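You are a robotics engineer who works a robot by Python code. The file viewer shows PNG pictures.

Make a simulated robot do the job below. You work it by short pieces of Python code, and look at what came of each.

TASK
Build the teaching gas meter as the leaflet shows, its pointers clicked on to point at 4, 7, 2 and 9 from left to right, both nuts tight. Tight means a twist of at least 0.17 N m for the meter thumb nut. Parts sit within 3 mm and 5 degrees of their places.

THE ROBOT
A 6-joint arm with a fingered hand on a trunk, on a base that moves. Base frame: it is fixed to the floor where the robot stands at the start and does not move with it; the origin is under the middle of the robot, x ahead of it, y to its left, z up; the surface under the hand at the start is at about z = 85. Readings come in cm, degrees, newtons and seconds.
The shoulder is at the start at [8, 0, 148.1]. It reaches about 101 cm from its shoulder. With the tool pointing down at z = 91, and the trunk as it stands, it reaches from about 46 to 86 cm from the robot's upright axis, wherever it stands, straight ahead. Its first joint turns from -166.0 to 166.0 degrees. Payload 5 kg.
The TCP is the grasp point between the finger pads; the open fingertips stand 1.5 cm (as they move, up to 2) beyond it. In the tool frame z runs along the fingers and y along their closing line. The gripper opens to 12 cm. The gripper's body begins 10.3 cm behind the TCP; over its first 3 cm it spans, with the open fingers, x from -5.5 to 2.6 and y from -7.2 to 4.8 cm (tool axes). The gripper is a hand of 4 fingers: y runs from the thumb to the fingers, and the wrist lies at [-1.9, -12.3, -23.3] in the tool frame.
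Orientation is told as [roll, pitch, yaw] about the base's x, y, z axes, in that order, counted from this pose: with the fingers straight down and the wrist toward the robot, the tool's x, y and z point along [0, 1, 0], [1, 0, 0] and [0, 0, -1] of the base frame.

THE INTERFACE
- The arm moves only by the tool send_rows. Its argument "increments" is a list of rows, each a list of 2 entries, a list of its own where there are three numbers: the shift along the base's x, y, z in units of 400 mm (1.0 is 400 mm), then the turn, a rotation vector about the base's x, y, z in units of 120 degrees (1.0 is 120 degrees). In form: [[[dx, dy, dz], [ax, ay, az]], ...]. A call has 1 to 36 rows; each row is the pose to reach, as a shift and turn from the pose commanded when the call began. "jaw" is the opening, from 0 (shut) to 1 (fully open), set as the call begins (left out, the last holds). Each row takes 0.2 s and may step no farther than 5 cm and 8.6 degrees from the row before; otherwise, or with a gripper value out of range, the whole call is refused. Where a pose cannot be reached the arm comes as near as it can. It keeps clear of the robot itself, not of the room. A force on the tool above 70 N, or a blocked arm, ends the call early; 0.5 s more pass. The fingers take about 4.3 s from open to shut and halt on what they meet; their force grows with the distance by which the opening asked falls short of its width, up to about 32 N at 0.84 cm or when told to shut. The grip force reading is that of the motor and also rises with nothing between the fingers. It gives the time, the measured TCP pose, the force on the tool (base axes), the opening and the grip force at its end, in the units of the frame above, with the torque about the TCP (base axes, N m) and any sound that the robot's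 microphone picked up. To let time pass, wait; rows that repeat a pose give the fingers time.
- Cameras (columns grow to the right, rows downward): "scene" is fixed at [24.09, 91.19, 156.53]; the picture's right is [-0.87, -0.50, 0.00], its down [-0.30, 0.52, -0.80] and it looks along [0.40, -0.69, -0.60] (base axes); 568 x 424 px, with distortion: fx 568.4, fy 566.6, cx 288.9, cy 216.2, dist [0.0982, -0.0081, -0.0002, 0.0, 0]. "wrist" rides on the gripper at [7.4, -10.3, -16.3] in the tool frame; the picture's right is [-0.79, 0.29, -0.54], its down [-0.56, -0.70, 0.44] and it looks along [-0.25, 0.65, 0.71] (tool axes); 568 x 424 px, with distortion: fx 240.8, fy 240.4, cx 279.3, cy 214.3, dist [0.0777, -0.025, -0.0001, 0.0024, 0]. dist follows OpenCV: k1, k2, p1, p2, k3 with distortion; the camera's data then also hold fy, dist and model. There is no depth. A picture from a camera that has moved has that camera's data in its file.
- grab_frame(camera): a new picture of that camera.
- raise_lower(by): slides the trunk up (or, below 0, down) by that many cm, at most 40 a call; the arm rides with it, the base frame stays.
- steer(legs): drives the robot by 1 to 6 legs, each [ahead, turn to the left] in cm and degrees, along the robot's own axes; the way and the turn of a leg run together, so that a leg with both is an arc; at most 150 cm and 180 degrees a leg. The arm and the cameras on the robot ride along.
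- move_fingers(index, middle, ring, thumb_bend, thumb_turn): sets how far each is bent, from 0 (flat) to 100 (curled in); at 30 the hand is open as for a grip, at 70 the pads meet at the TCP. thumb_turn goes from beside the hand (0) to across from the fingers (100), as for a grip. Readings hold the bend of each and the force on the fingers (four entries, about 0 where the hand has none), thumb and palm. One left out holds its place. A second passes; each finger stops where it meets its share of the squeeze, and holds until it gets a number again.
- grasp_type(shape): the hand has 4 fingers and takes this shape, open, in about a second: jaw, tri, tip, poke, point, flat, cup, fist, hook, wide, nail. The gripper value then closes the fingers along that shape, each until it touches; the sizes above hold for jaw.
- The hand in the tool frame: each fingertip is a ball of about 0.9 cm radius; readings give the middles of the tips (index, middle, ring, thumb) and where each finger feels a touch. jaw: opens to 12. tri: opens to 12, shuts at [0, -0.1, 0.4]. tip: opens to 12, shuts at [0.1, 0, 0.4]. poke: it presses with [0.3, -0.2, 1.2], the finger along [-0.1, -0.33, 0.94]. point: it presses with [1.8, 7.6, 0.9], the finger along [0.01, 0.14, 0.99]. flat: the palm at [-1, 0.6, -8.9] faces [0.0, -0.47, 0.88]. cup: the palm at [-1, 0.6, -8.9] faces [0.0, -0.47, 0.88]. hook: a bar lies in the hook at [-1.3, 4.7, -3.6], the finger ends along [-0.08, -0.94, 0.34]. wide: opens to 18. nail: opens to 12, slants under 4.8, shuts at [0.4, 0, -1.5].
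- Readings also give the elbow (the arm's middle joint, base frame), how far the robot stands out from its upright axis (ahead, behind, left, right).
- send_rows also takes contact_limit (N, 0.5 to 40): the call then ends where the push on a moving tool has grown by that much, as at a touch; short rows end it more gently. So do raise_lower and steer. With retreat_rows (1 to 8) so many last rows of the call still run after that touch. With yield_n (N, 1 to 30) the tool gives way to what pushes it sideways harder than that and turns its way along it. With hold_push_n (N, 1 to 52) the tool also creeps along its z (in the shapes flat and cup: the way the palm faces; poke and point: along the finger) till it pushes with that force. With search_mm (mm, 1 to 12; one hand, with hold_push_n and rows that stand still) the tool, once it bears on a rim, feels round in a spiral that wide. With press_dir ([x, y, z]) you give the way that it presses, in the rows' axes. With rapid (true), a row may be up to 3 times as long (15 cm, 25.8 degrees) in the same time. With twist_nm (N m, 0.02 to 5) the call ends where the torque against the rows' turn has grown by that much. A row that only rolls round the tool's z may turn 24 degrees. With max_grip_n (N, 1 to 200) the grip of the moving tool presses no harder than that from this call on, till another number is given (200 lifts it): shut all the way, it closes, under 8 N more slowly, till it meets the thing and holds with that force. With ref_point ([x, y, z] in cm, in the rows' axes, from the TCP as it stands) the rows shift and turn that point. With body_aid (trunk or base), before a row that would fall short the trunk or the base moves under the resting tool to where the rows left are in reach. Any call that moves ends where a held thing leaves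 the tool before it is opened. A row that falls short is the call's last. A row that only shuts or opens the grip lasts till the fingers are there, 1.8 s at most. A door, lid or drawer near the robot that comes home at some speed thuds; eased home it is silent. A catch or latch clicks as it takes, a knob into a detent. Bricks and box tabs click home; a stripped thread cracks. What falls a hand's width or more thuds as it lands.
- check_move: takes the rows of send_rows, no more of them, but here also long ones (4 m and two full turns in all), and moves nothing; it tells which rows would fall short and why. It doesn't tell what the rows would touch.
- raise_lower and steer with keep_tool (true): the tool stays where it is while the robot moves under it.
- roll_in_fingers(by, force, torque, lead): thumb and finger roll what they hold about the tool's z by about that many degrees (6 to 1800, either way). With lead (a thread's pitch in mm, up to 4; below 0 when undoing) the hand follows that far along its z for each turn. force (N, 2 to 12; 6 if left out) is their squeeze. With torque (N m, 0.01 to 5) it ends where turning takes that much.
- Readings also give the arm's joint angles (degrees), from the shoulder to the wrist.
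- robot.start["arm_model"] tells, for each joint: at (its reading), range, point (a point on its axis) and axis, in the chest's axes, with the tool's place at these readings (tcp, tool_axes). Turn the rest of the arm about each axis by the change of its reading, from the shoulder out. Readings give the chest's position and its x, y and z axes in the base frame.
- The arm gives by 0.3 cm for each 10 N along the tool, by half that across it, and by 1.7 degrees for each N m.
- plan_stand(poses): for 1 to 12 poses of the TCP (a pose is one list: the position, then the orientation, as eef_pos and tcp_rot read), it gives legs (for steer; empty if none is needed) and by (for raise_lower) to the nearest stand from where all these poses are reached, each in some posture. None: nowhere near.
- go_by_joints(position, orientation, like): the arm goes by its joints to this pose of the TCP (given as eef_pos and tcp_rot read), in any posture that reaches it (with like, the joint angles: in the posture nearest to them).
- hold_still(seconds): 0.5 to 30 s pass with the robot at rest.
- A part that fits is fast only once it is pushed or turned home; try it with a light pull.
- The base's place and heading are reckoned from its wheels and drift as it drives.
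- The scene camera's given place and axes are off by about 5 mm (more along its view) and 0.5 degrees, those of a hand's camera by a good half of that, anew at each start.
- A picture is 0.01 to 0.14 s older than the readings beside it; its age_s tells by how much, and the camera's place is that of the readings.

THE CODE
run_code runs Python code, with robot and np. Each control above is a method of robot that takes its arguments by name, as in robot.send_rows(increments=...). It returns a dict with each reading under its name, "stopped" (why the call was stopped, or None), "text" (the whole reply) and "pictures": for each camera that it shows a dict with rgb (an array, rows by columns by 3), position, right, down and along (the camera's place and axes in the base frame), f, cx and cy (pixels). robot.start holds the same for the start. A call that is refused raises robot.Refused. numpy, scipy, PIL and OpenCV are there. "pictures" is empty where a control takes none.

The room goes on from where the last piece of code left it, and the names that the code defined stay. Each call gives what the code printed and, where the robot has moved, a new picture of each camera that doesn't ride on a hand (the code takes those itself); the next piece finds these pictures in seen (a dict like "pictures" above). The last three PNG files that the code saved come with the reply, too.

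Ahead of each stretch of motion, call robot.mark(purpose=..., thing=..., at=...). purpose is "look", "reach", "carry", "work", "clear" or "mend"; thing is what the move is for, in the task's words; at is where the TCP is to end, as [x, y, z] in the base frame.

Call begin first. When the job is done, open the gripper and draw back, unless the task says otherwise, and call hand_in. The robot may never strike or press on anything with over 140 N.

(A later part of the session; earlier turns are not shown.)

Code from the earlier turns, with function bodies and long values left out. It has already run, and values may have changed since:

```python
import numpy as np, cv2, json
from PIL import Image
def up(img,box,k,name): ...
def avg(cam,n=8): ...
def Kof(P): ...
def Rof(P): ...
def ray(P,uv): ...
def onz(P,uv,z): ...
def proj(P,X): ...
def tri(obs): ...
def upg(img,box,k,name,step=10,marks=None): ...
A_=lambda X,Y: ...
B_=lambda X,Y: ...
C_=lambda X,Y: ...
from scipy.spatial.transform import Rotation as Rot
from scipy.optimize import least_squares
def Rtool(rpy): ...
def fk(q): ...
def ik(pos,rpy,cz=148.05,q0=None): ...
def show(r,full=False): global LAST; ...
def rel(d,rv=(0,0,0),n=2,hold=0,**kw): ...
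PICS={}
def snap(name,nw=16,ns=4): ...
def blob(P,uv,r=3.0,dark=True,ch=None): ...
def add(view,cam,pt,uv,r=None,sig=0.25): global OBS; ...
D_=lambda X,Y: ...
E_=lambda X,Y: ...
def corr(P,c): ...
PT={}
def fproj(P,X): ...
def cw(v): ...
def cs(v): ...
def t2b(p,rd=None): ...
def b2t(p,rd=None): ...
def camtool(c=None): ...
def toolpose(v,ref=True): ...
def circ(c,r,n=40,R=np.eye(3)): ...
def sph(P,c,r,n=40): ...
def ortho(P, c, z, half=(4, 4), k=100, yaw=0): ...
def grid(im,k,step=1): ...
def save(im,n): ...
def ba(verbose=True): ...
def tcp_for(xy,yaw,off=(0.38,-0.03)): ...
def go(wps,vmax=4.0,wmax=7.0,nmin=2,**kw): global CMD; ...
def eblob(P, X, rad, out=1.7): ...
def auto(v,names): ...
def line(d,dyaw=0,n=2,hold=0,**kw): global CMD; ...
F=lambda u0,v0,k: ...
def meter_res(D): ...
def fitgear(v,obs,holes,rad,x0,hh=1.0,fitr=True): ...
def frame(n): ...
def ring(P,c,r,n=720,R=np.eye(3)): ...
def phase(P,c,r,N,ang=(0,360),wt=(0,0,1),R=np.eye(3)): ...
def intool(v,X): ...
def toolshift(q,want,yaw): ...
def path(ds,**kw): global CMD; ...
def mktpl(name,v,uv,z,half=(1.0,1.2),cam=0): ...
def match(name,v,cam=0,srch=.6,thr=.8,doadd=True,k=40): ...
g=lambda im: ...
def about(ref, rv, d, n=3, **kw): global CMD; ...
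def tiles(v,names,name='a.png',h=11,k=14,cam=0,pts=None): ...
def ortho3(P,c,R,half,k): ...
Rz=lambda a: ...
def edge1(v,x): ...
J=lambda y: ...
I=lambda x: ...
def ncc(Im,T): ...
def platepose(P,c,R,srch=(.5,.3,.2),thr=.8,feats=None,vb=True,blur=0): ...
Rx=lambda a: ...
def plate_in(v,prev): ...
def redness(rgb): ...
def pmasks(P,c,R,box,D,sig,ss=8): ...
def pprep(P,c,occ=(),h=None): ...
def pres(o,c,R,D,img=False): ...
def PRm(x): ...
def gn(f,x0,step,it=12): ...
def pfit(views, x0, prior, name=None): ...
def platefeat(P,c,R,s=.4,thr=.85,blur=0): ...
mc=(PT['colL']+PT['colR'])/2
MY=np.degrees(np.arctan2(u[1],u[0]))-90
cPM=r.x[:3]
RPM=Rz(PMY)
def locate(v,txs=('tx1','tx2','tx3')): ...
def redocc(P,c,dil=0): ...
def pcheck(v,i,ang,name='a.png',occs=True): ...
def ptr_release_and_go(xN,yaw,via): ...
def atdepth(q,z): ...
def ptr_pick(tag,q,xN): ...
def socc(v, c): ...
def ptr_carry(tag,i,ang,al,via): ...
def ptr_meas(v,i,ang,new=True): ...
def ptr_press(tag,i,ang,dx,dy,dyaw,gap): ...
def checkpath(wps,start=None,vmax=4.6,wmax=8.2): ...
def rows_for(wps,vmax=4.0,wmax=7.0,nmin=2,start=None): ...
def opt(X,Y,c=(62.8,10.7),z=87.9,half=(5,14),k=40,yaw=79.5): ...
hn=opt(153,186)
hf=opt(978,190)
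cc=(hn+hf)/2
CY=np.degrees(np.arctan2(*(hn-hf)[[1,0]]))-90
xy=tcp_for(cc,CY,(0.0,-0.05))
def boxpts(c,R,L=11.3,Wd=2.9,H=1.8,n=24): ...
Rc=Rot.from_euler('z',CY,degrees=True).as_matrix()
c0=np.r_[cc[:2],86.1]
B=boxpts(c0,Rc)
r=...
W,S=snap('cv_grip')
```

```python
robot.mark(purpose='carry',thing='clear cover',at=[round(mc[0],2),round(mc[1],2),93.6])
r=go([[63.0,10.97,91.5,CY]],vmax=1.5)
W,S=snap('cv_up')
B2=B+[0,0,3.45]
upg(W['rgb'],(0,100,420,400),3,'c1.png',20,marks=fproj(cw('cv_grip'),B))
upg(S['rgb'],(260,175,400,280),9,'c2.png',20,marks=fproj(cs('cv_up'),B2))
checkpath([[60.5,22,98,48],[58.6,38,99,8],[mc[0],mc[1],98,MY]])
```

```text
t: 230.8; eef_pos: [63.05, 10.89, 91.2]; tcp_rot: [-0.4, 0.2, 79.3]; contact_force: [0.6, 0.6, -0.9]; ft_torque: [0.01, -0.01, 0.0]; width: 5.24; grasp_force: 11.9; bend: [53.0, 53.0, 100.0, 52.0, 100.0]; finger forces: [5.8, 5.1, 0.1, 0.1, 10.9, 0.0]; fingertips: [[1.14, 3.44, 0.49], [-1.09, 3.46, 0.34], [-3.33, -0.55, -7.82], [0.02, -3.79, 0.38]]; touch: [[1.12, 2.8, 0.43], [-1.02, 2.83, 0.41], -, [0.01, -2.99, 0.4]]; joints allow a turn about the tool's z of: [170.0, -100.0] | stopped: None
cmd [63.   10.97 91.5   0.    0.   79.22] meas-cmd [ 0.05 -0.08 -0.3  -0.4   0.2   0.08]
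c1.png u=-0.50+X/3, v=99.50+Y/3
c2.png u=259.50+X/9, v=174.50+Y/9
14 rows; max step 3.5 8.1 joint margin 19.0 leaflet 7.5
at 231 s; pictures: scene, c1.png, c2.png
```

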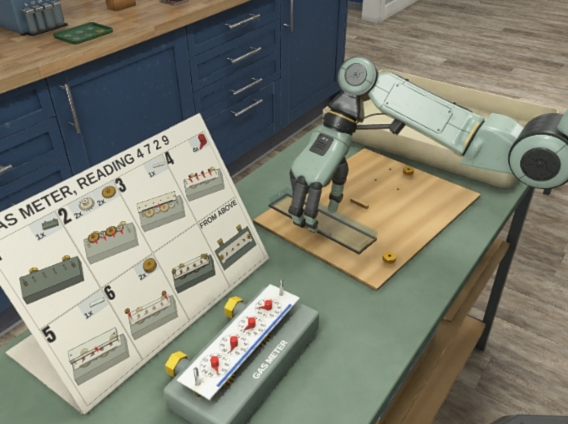

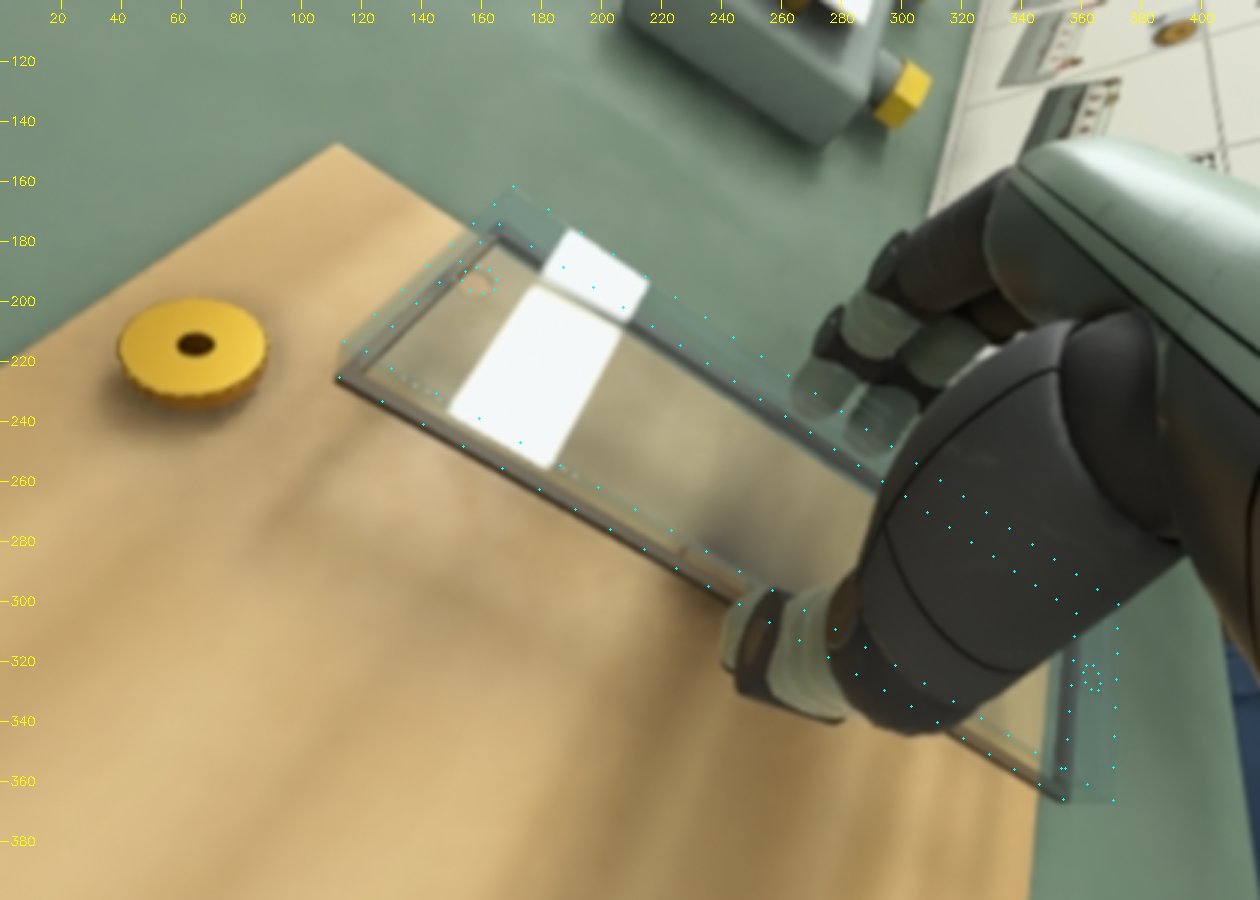

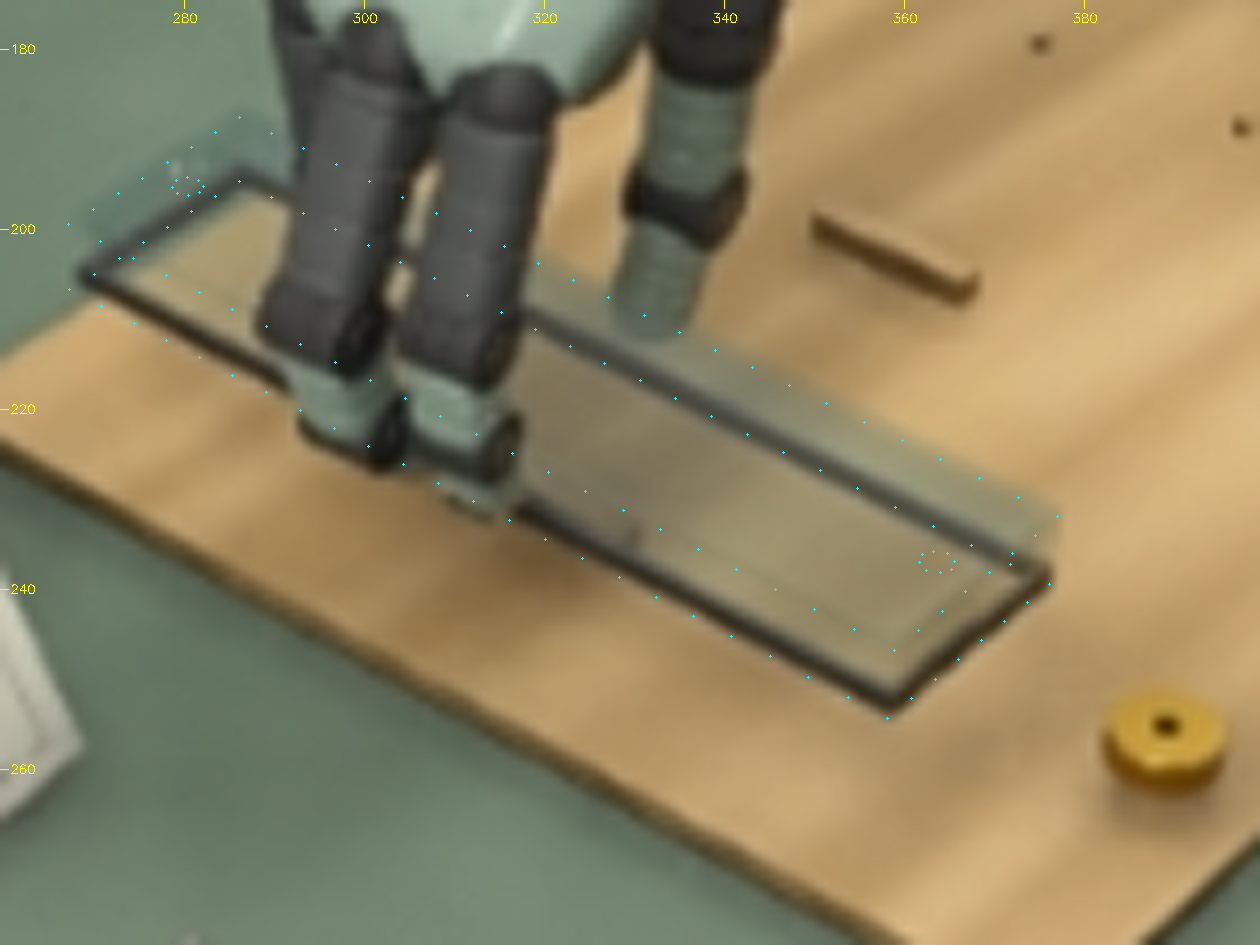

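```python
xy=tcp_for(mc,MY,(0.0,-0.09))
r=go([[60.5,22,98,48],[58.7,38,99,8],[xy[0],xy[1],97.7,MY]],vmax=3.6,wmax=7)
W,S=snap('cv_p')
locate('cv_p')
p0,R0=toolpose('cv_grip');Bt=(B-p0)@R0
p,R=toolpose('cv_p');B2=p+Bt@R.T
upg(W['rgb'],(60,130,420,400),3.5,'c1.png',20)
upg(S['rgb'],(160,240,330,410),7,'c2.png',20)
```

```text
t: 234.4; eef_pos: [58.6, 44.19, 97.53]; tcp_rot: [0.0, 0.0, -2.5]; contact_force: [-0.1, -0.8, -0.7]; ft_torque: [0.01, -0.01, -0.01]; width: 5.24; grasp_force: 11.9; bend: [53.0, 53.0, 100.0, 52.0, 100.0]; finger forces: [5.9, 5.0, 0.0, 0.1, 10.9, 0.0]; fingertips: [[1.14, 3.44, 0.49], [-1.09, 3.46, 0.34], [-3.33, -0.55, -7.82], [0.02, -3.79, 0.38]]; touch: [[1.15, 2.82, 0.53], [-1.11, 2.81, 0.4], -, [-0.01, -3.03, 0.42]]; joints allow a turn about the tool's z of: [60.0, -130.0] | stopped: None
cmd [58.6  44.21 97.7   0.    0.   -2.64] meas-cmd [ 0.   -0.02 -0.17  0.    0.    0.14]
tx1 [-0.06  0.1 ] 0.95; tx2 [-0.07  0.1 ] 0.89; tx3 [-0.06  0.1 ] 0.96; 
loc cv_p 2 5 [ 0.14  0.01  0.11 -0.04  0.22  0.11] res 0.09 tcp [58.58 44.2  97.58]
c1.png u=59.50+X/3.5, v=129.50+Y/3.5
c2.png u=159.50+X/7, v=239.50+Y/7
at 234 s; pictures: scene, c1.png, c2.png
```

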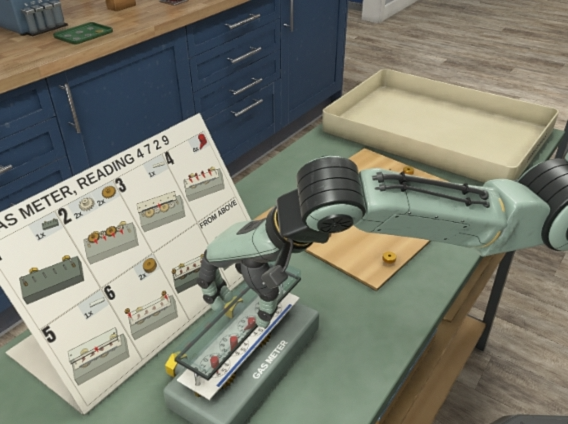

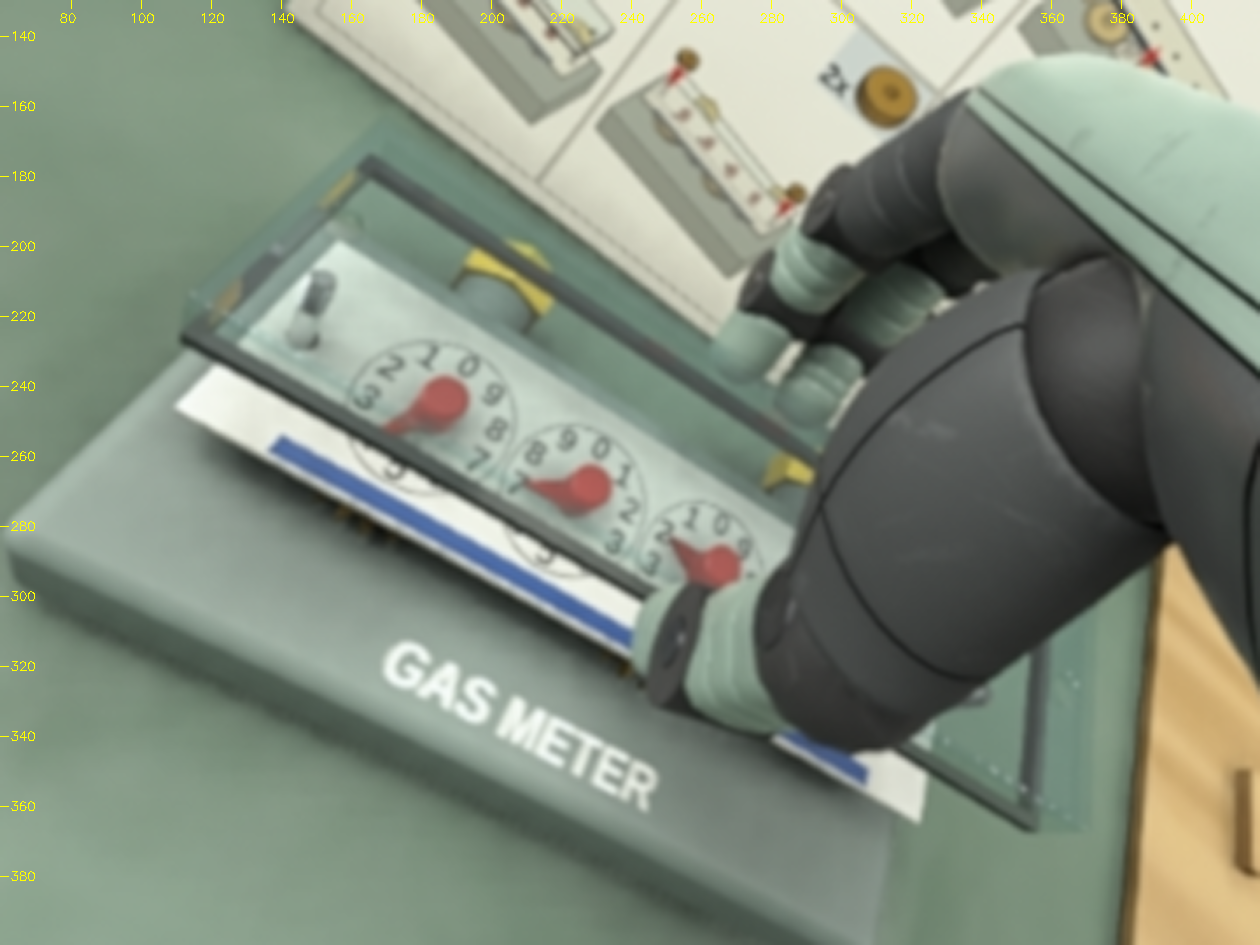

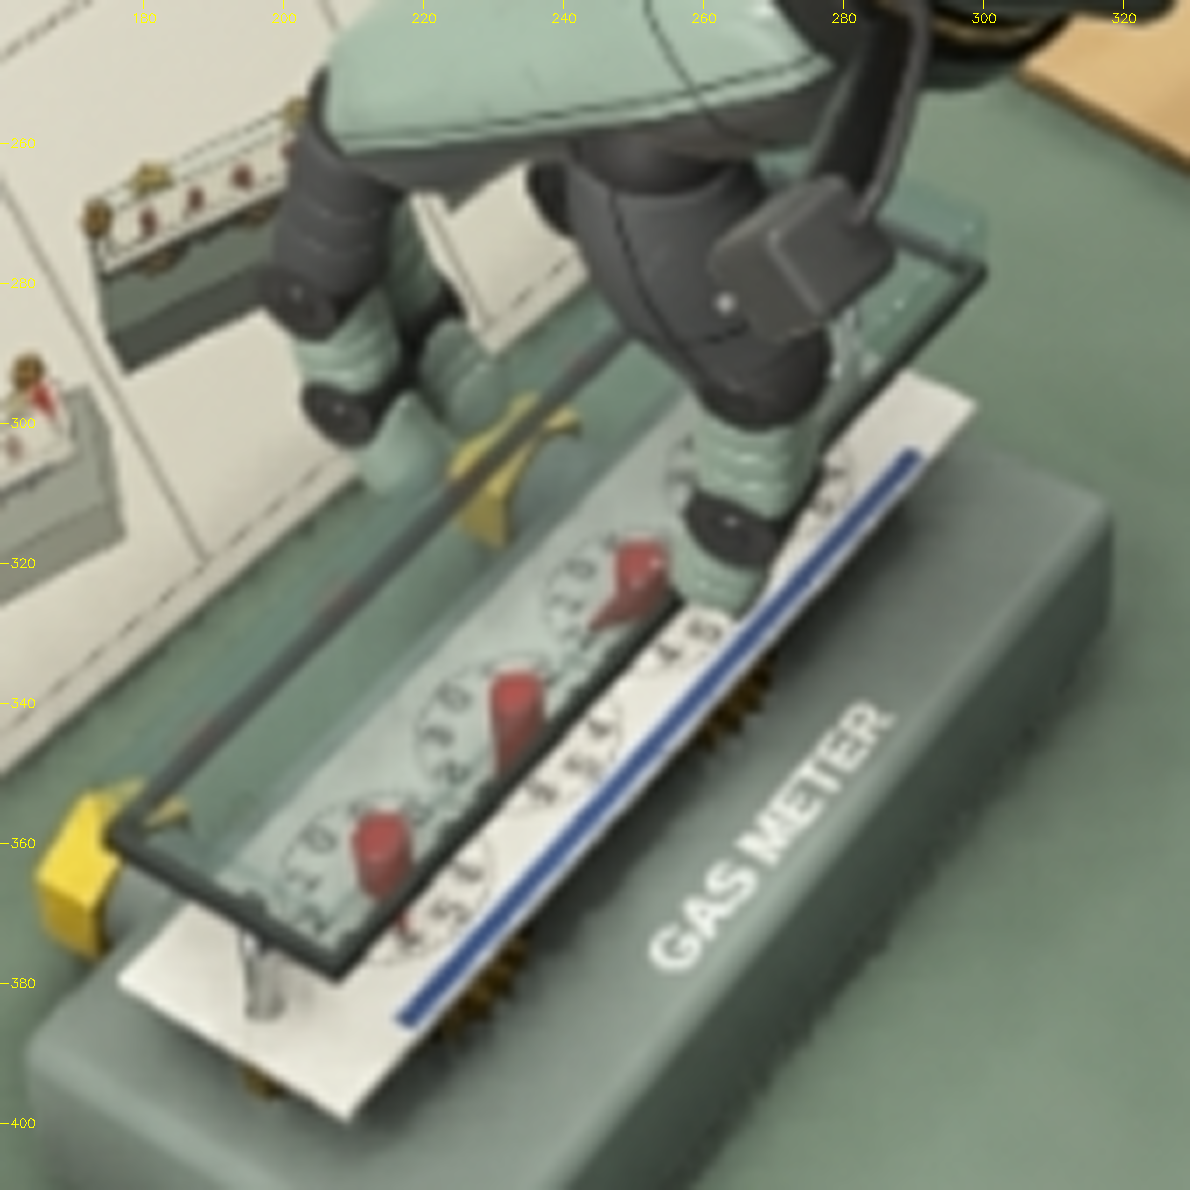

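```python
from scipy.ndimage import map_coordinates
def ridge(P,X,dirn,hw=5):
    g=P['rgb'].astype(float).mean(2);u=fproj(P,X)[0];t=fproj(P,X+.05*dirn)[0]-u;t/=np.linalg.norm(t);n=np.array([-t[1],t[0]])
    s=np.arange(-hw,hw+.01,.1);pr=np.mean([map_coordinates(g,((u+s[:,None]*n+a*t).T)[::-1],order=3) for a in (-1,0,1)],0)
    m=np.abs(s)<2.5;i=np.where(m)[0][np.argmin(pr[m])];d=np.gradient(pr)
    lo=max(0,i-38);hi=min(len(s),i+38)
    a=lo+np.argmin(d[lo:i+1]);b=i+np.argmax(d[i:hi])
    if -d[a]<.9 or d[b]<.9 or a==lo or b==hi-1: return None
    return u+n*(s[a]+s[b])/2,n,s[b]-s[a]
def rimfit(cams,x0,dims=(2.75,11.15),sdd=.05,name=None,boxes=None):
    x=np.r_[x0,dims]
    def geo(x):
        R=Rot.from_euler('xyz',x[3:6],degrees=True).as_matrix();Q=[];D=[]
        for s in (-1,1):
            for t in np.linspace(-.95,.95,24): Q.append([s*x[6],t*x[7],0]);D.append([0,1,0])
            for t in np.linspace(-.78,.78,8): Q.append([t*x[6],s*x[7],0]);D.append([1,0,0])
        return x[:3]+np.array(Q)@R.T,np.array(D)@R.T
    for it in range(2):
        X,D=geo(x);obs=[]
        for ci,(P,occ) in enumerate(cams):
            for j in range(len(X)):
                u=fproj(P,X[j])[0]
                if any(cv2.pointPolygonTest(np.array(o,np.float32),(float(u[0]),float(u[1])),False)>=0 for o in occ): continue
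                o=ridge(P,X[j],D[j])
                if o is not None: obs.append((ci,j)+o)
        def f(x):
            X,_=geo(x);U=[fproj(P,X) for P,_ in cams]
            return np.r_[[(U[ci][j]-u)@n/.25 for ci,j,u,n,w in obs],(x[6:]-dims)/sdd]
        r=least_squares(f,x,loss='soft_l1');x=r.x
    sd=np.sqrt(np.diag(np.linalg.inv(r.jac.T@r.jac)))
    print('rim',x.round(2),'sd',sd.round(2),len(obs),'res',(.25*np.median(np.abs(r.fun))).round(2))
    if name:
        for ci,(P,_) in enumerate(cams): upg(P['rgb'],boxes[ci][:4],boxes[ci][4],name[ci],20,marks=[o[2] for o in obs if o[0]==ci])
    return x
occW=[[(236,295),(290,255),(360,255),(362,312),(320,345),(280,350),(236,330)]]
occS=[[(245,285),(250,260),(288,260),(288,290),(278,305),(268,332),(254,328)]]
xr=rimfit([(cw('cv_p'),occW),(cs('cv_p'),occS)],np.r_[mc[:2],95.95,0,0,MY],name=['c1.png','c2.png'],boxes=[(60,130,420,400,3.5),(160,240,330,410,7)])
print(mc,MY)
```

```text
rim [58.38 44.24 95.91 -0.51  2.18 -2.69  2.9  11.01] sd [0.04 0.07 0.08 0.36 1.19 0.17 0.04 0.07] 67 res 0.12
c1.png u=59.50+X/3.5, v=129.50+Y/3.5
c2.png u=159.50+X/7, v=239.50+Y/7
[58.50999068 44.21261431 91.44571928] -2.6409696689915023
at 234 s; pictures: c1.png, c2.png
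```

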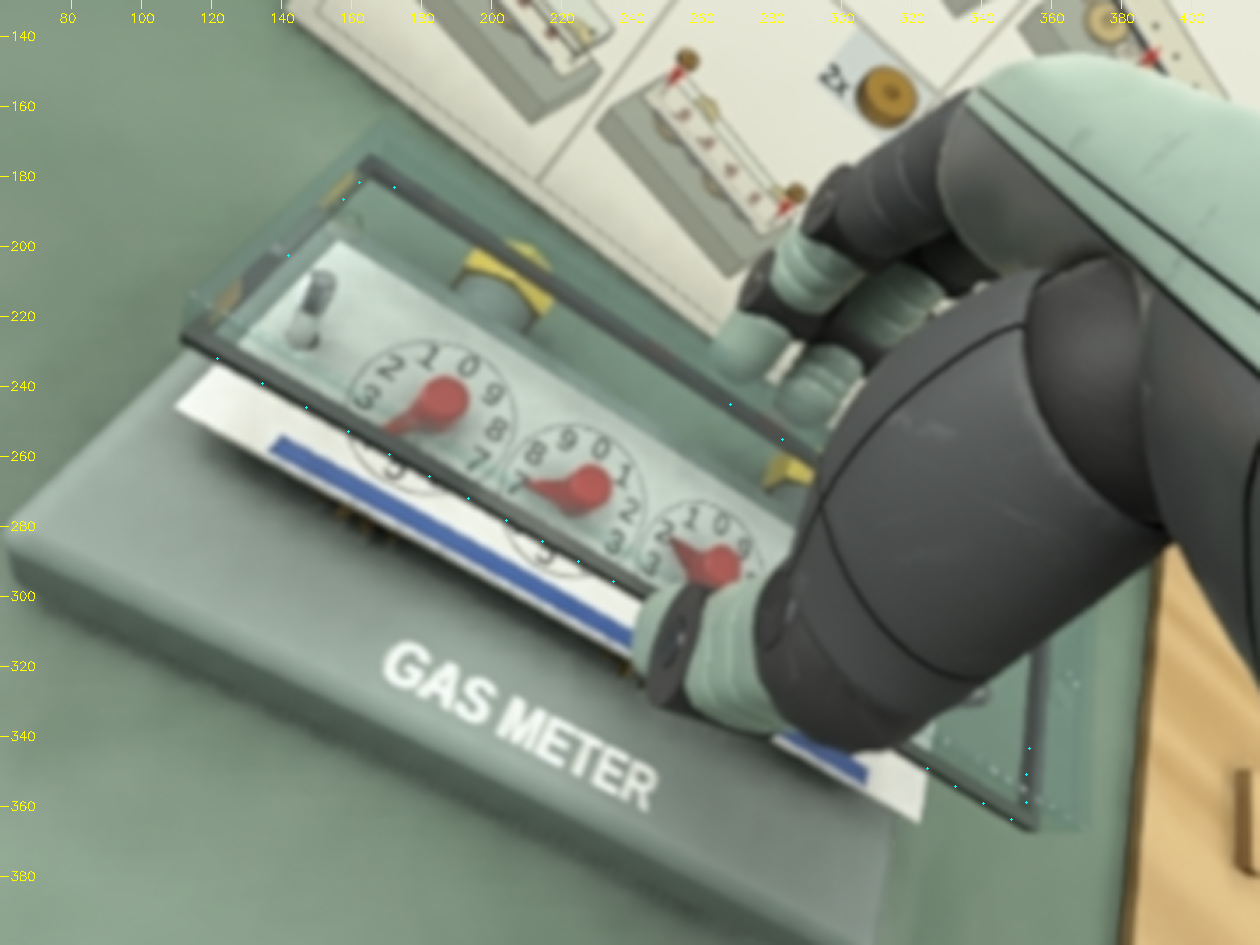

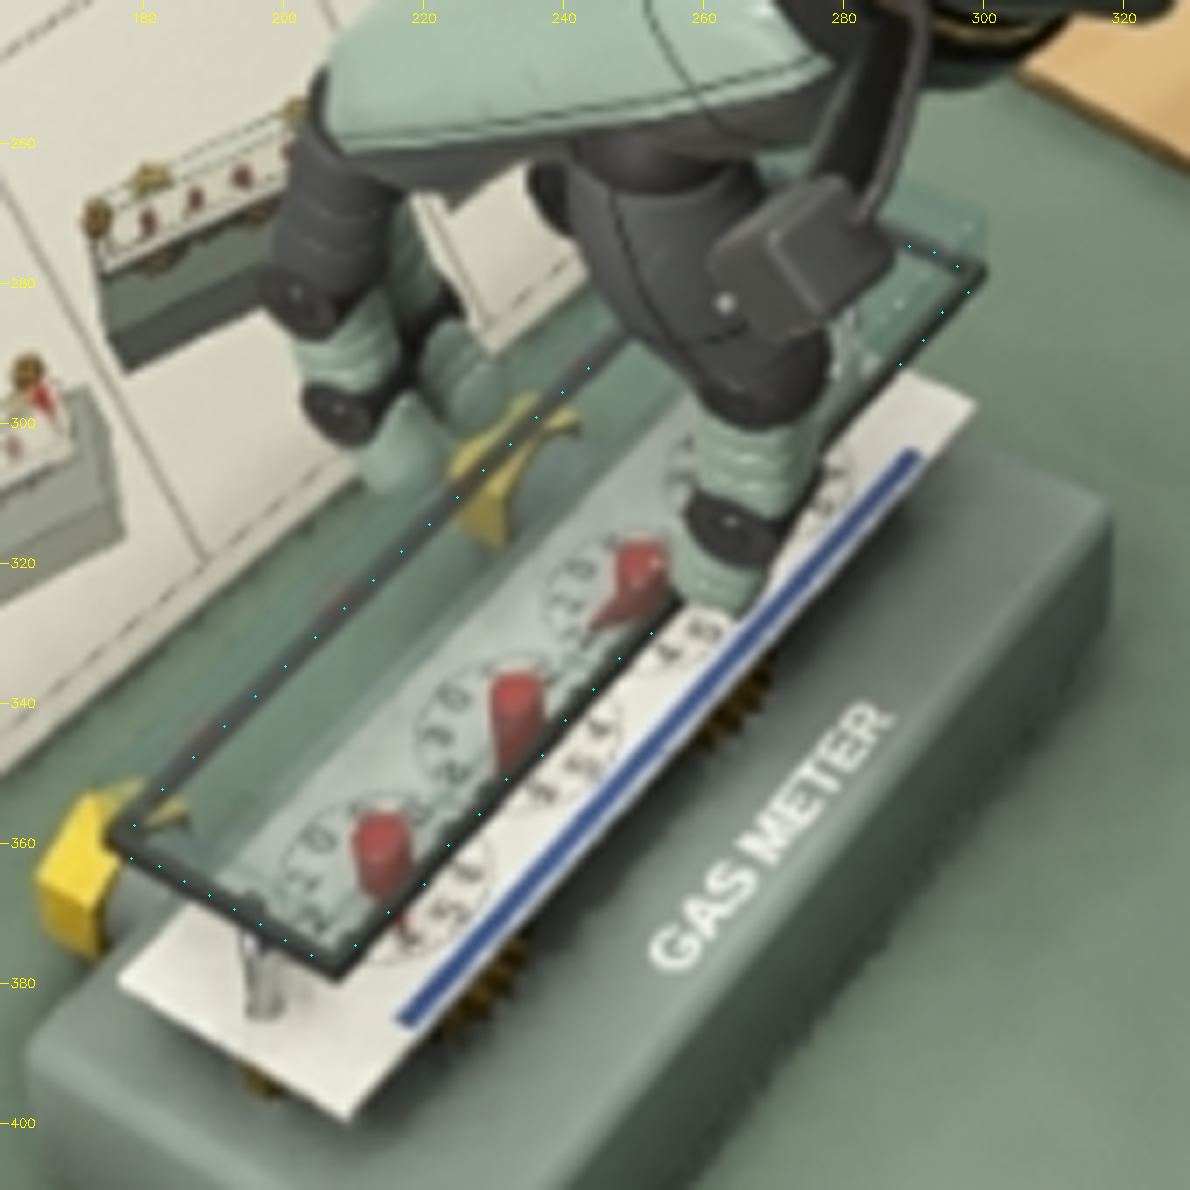

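```python
def ridge(P,X,dirn,hw=8):
    g=P['rgb'].astype(float)[...,1];u=fproj(P,X)[0];t=fproj(P,X+.05*dirn)[0]-u;t/=np.linalg.norm(t);n=np.array([-t[1],t[0]])
    s=np.arange(-hw,hw+.01,.1);uu=np.array([u+s[:,None]*n+a*t for a in (-1,0,1)])
    key=id(P['rgb'])
    if key not in SPL: SPL[key]=(P['rgb'],__import__('scipy.ndimage').ndimage.spline_filter(g))
    pr=map_coordinates(SPL[key][1],[uu[...,1],uu[...,0]],order=3,prefilter=False).mean(0);d=np.gradient(pr)
    A,Bq=np.meshgrid(s,s,indexing='ij');sc=np.sqrt(np.clip(-d,0,None)[:,None]*np.clip(d,0,None)[None,:])*((Bq-A>1.8)&(Bq-A<6)&(np.abs(A+Bq)<7))
    a,b=np.unravel_index(np.argmax(sc),sc.shape)
    if -d[a]<.7 or d[b]<.7: return None
    return u+n*(s[a]+s[b])/2,n,s[b]-s[a]
SPL={}
xr=rimfit([(cw('cv_p'),occW),(cs('cv_p'),occS)],np.r_[mc[:2],95.95,0,0,MY],name=['c1.png','c2.png'],boxes=[(60,130,420,400,3.5),(160,240,330,410,7)])
xr_=rimfit([(cw('cv_p'),occW)],xr[:6],xr[6:],.002)
xr_=rimfit([(cs('cv_p'),occS)],xr[:6],xr[6:],.002)
occS2=[[(286,190),(340,190),(340,222),(318,226),(318,248),(286,240)]]
xg=rimfit([(cw('cv_grip'),occW+[[(172,170),(215,190),(205,215),(172,198)]]),(cs('cv_grip'),occS2)],np.r_[cc[:2],86.25,0,0,CY])
Bp=boxpts(np.r_[mc[:2],91.8],Rot.from_euler('z',MY,degrees=True).as_matrix(),H=0)
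upg(S['rgb'],(160,240,330,410),7,'c3.png',20,marks=fproj(cs('cv_p'),Bp));print(cPM,RPM)
```

```text
rim [58.34 44.27 96.03 -1.23  0.16 -3.37  2.78 10.97] sd [0.03 0.06 0.06 0.31 0.61 0.15 0.02 0.06] 86 res 0.17
c1.png u=59.50+X/3.5, v=129.50+Y/3.5
c2.png u=159.50+X/7, v=239.50+Y/7
rim [58.39 44.32 95.94 -1.87 -0.52 -3.62  2.78 10.97] sd [0.03 0.03 0.04 0.36 0.45 0.15 0.   0.  ] 43 res 0.16
rim [58.31 44.32 96.13 -1.34  0.78 -3.4   2.78 10.97] sd [0.21 0.27 0.36 0.54 0.59 0.32 0.   0.  ] 43 res 0.06
rim [63.02 10.75 86.06  0.   -0.03 79.01  2.77 11.13] sd [0.02 0.01 0.01 0.1  0.21 0.05 0.01 0.02] 79 res 0.09
c3.png u=159.50+X/7, v=239.50+Y/7
[58.54630243 44.14871172 91.80114517] [[ 0.99894271  0.04597247  0.        ]
 [-0.04597247  0.99894271 -0.        ]
 [-0.          0.          1.        ]]
at 234 s; pictures: c1.png, c2.png, c3.png
```

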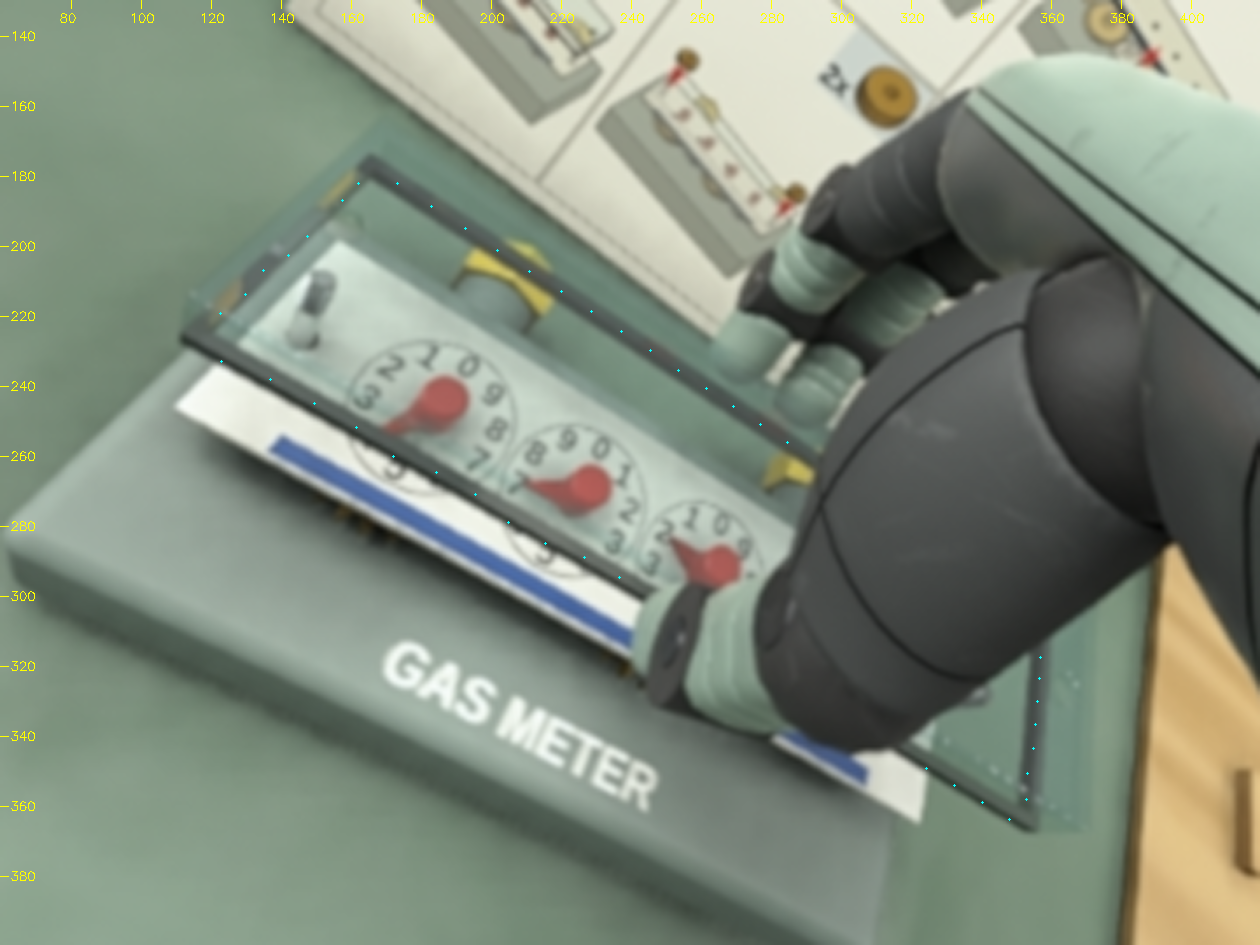

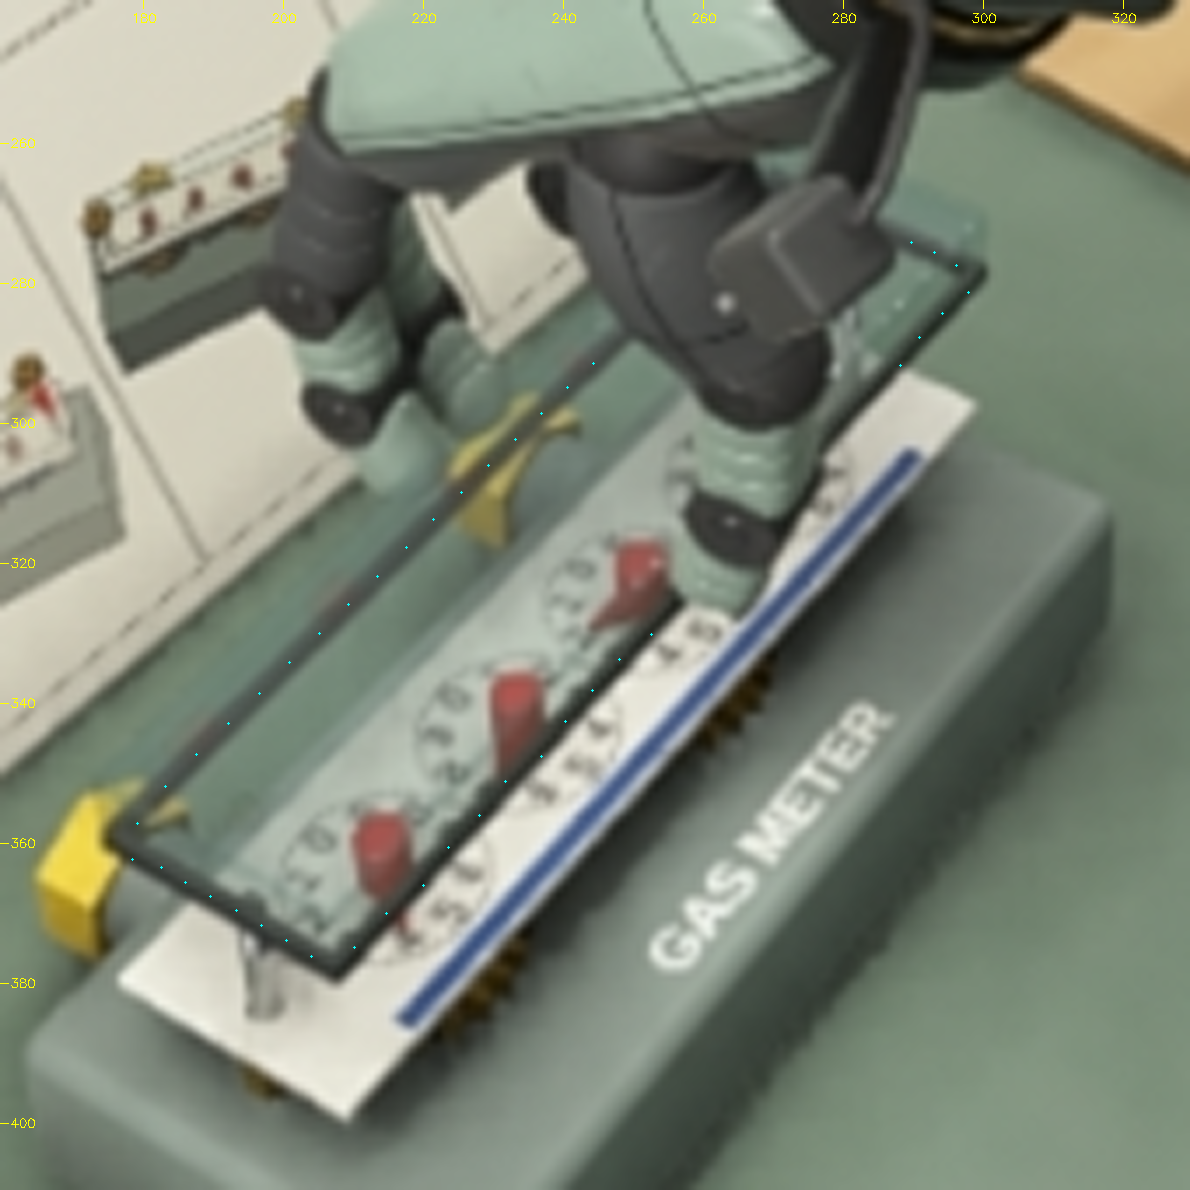

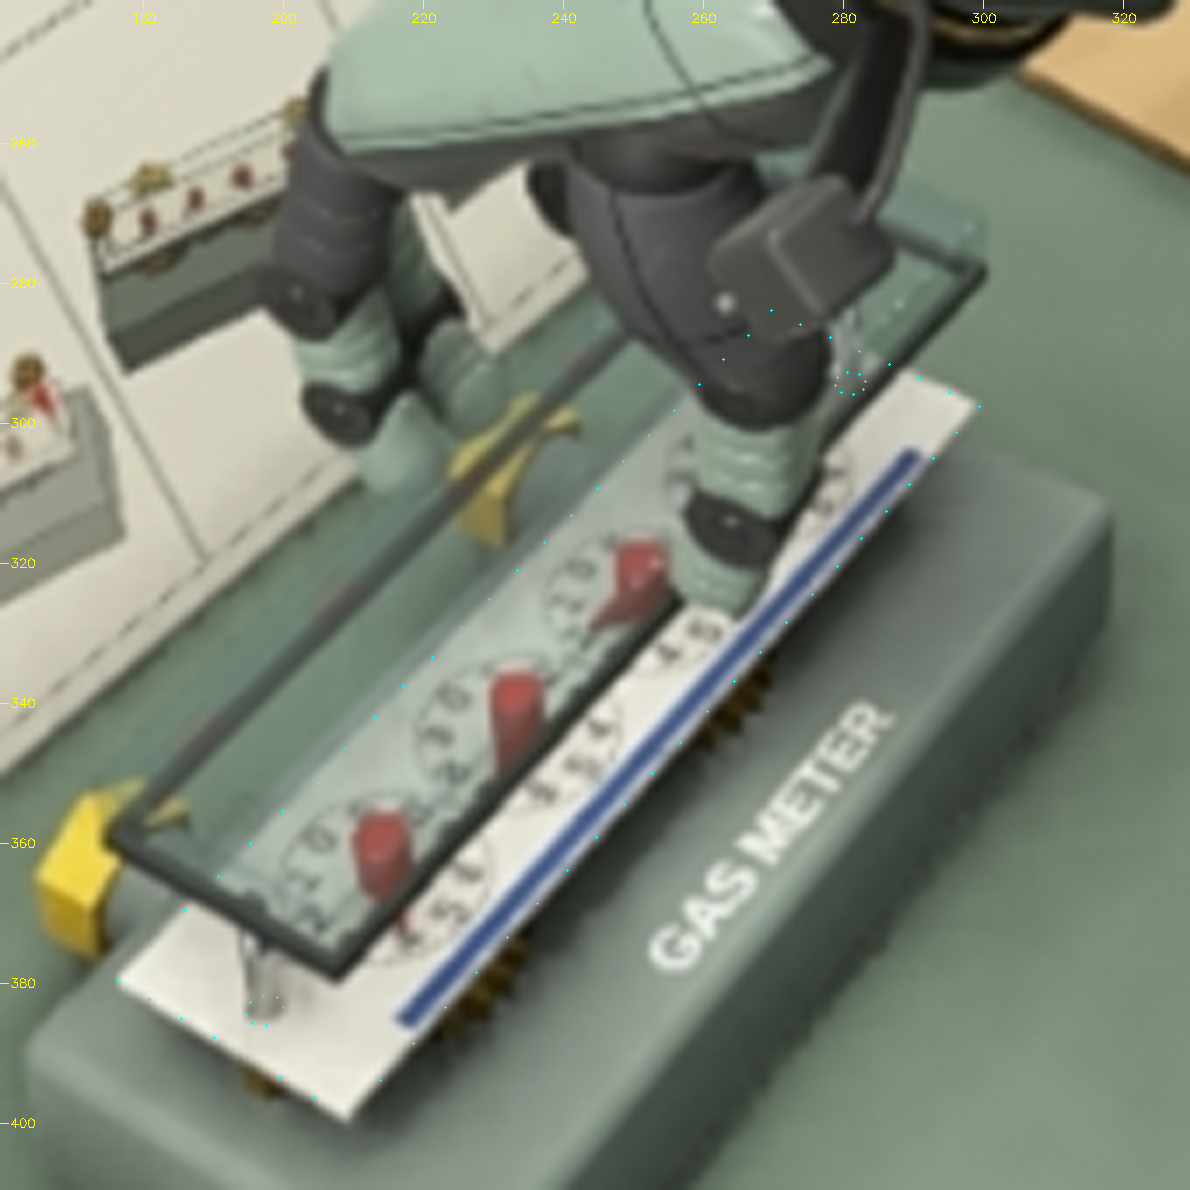

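```python
occL=[[(105,228),(160,170),(168,182),(122,228)]]
DM=(2.77,11.15)
xr=rimfit([(cw('cv_p'),occW+occL),(cs('cv_p'),occS)],np.r_[mc[:2],95.95,0,0,MY],DM,.01)
xw=rimfit([(cw('cv_p'),occW+occL)],xr[:6],DM,.002)
xs=rimfit([(cs('cv_p'),occS)],xr[:6],DM,.002)
# in-hand pose from the earlier, cleaner picture
Pq=dict(cw('cv_p'));Pq['rgb']=PICS['cv_up'][0]['rgb'];gl=[[(172,170),(218,190),(210,215),(172,198)]]
xu=rimfit([(Pq,occW+gl)],xr[:6],DM,.002)
xu2=rimfit([(Pq,occW+gl+occL)],xr[:6],DM,.002)
def holes(x,h=1.68):
    R=Rot.from_euler('xyz',x[3:6],degrees=True).as_matrix();return x[:3]+np.array([[0,10.3,h],[0,-10.3,h]])@R.T
for x in (xr,xw,xs,xu): print((holes(x)-[PT['studL'],PT['studR']]).round(2).ravel())
Rr=Rot.from_euler('xyz',xr[3:6],degrees=True).as_matrix()
M=np.vstack([boxpts(xr[:3]-[0,0,.12],Rr),circ(PT['studL'],.25,10),circ(PT['studR'],.25,10),boxpts(cPM,RPM,H=0)])
upg(W['rgb'],(100,155,200,255),10,'c1.png',10,marks=fproj(cw('cv_p'),M))
upg(Pq['rgb'],(100,155,200,255),10,'c2.png',10,marks=fproj(cw('cv_p'),boxpts(xr[:3]-[0,0,.12],Rr)))
upg(W['rgb'],(290,290,390,380),10,'c3.png',10,marks=fproj(cw('cv_p'),M))
```

```text
rim [58.34 44.21 96.01 -0.13 -0.07 -2.86  2.77 11.14] sd [0.04 0.06 0.08 0.15 0.41 0.09 0.01 0.01] 78 res 0.2
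rim [58.46 44.24 95.78 -1.38 -1.79 -3.37  2.77 11.15] sd [0.06 0.2  0.14 0.44 0.76 0.21 0.   0.  ] 36 res 0.09
rim [58.5  44.02 95.79 -0.55 -0.21 -2.92  2.77 11.15] sd [0.21 0.27 0.37 0.53 0.61 0.31 0.   0.  ] 43 res 0.08
rim [58.44 44.1  95.7  -1.18 -1.12 -2.45  2.77 11.15] sd [0.04 0.04 0.06 0.56 0.57 0.2  0.   0.  ] 39 res 0.23
rim [58.23 45.41 96.24 -5.27  1.08 -4.21  2.77 11.15] sd [0.09 0.42 0.21 1.3  0.96 0.62 0.   0.  ] 28 res 0.2
[-0.13  0.    2.76 -0.21  0.01  2.8 ]
[ 0.05  0.06  2.3  -0.23  0.08  2.79]
[ 0.04 -0.18  2.46 -0.06 -0.17  2.65]
[-0.13 -0.08  2.26 -0.07 -0.07  2.68]
c1.png u=99.50+X/10, v=154.50+Y/10
c2.png u=99.50+X/10, v=154.50+Y/10
c3.png u=289.50+X/10, v=289.50+Y/10
at 234 s; pictures: c1.png, c2.png, c3.png
```

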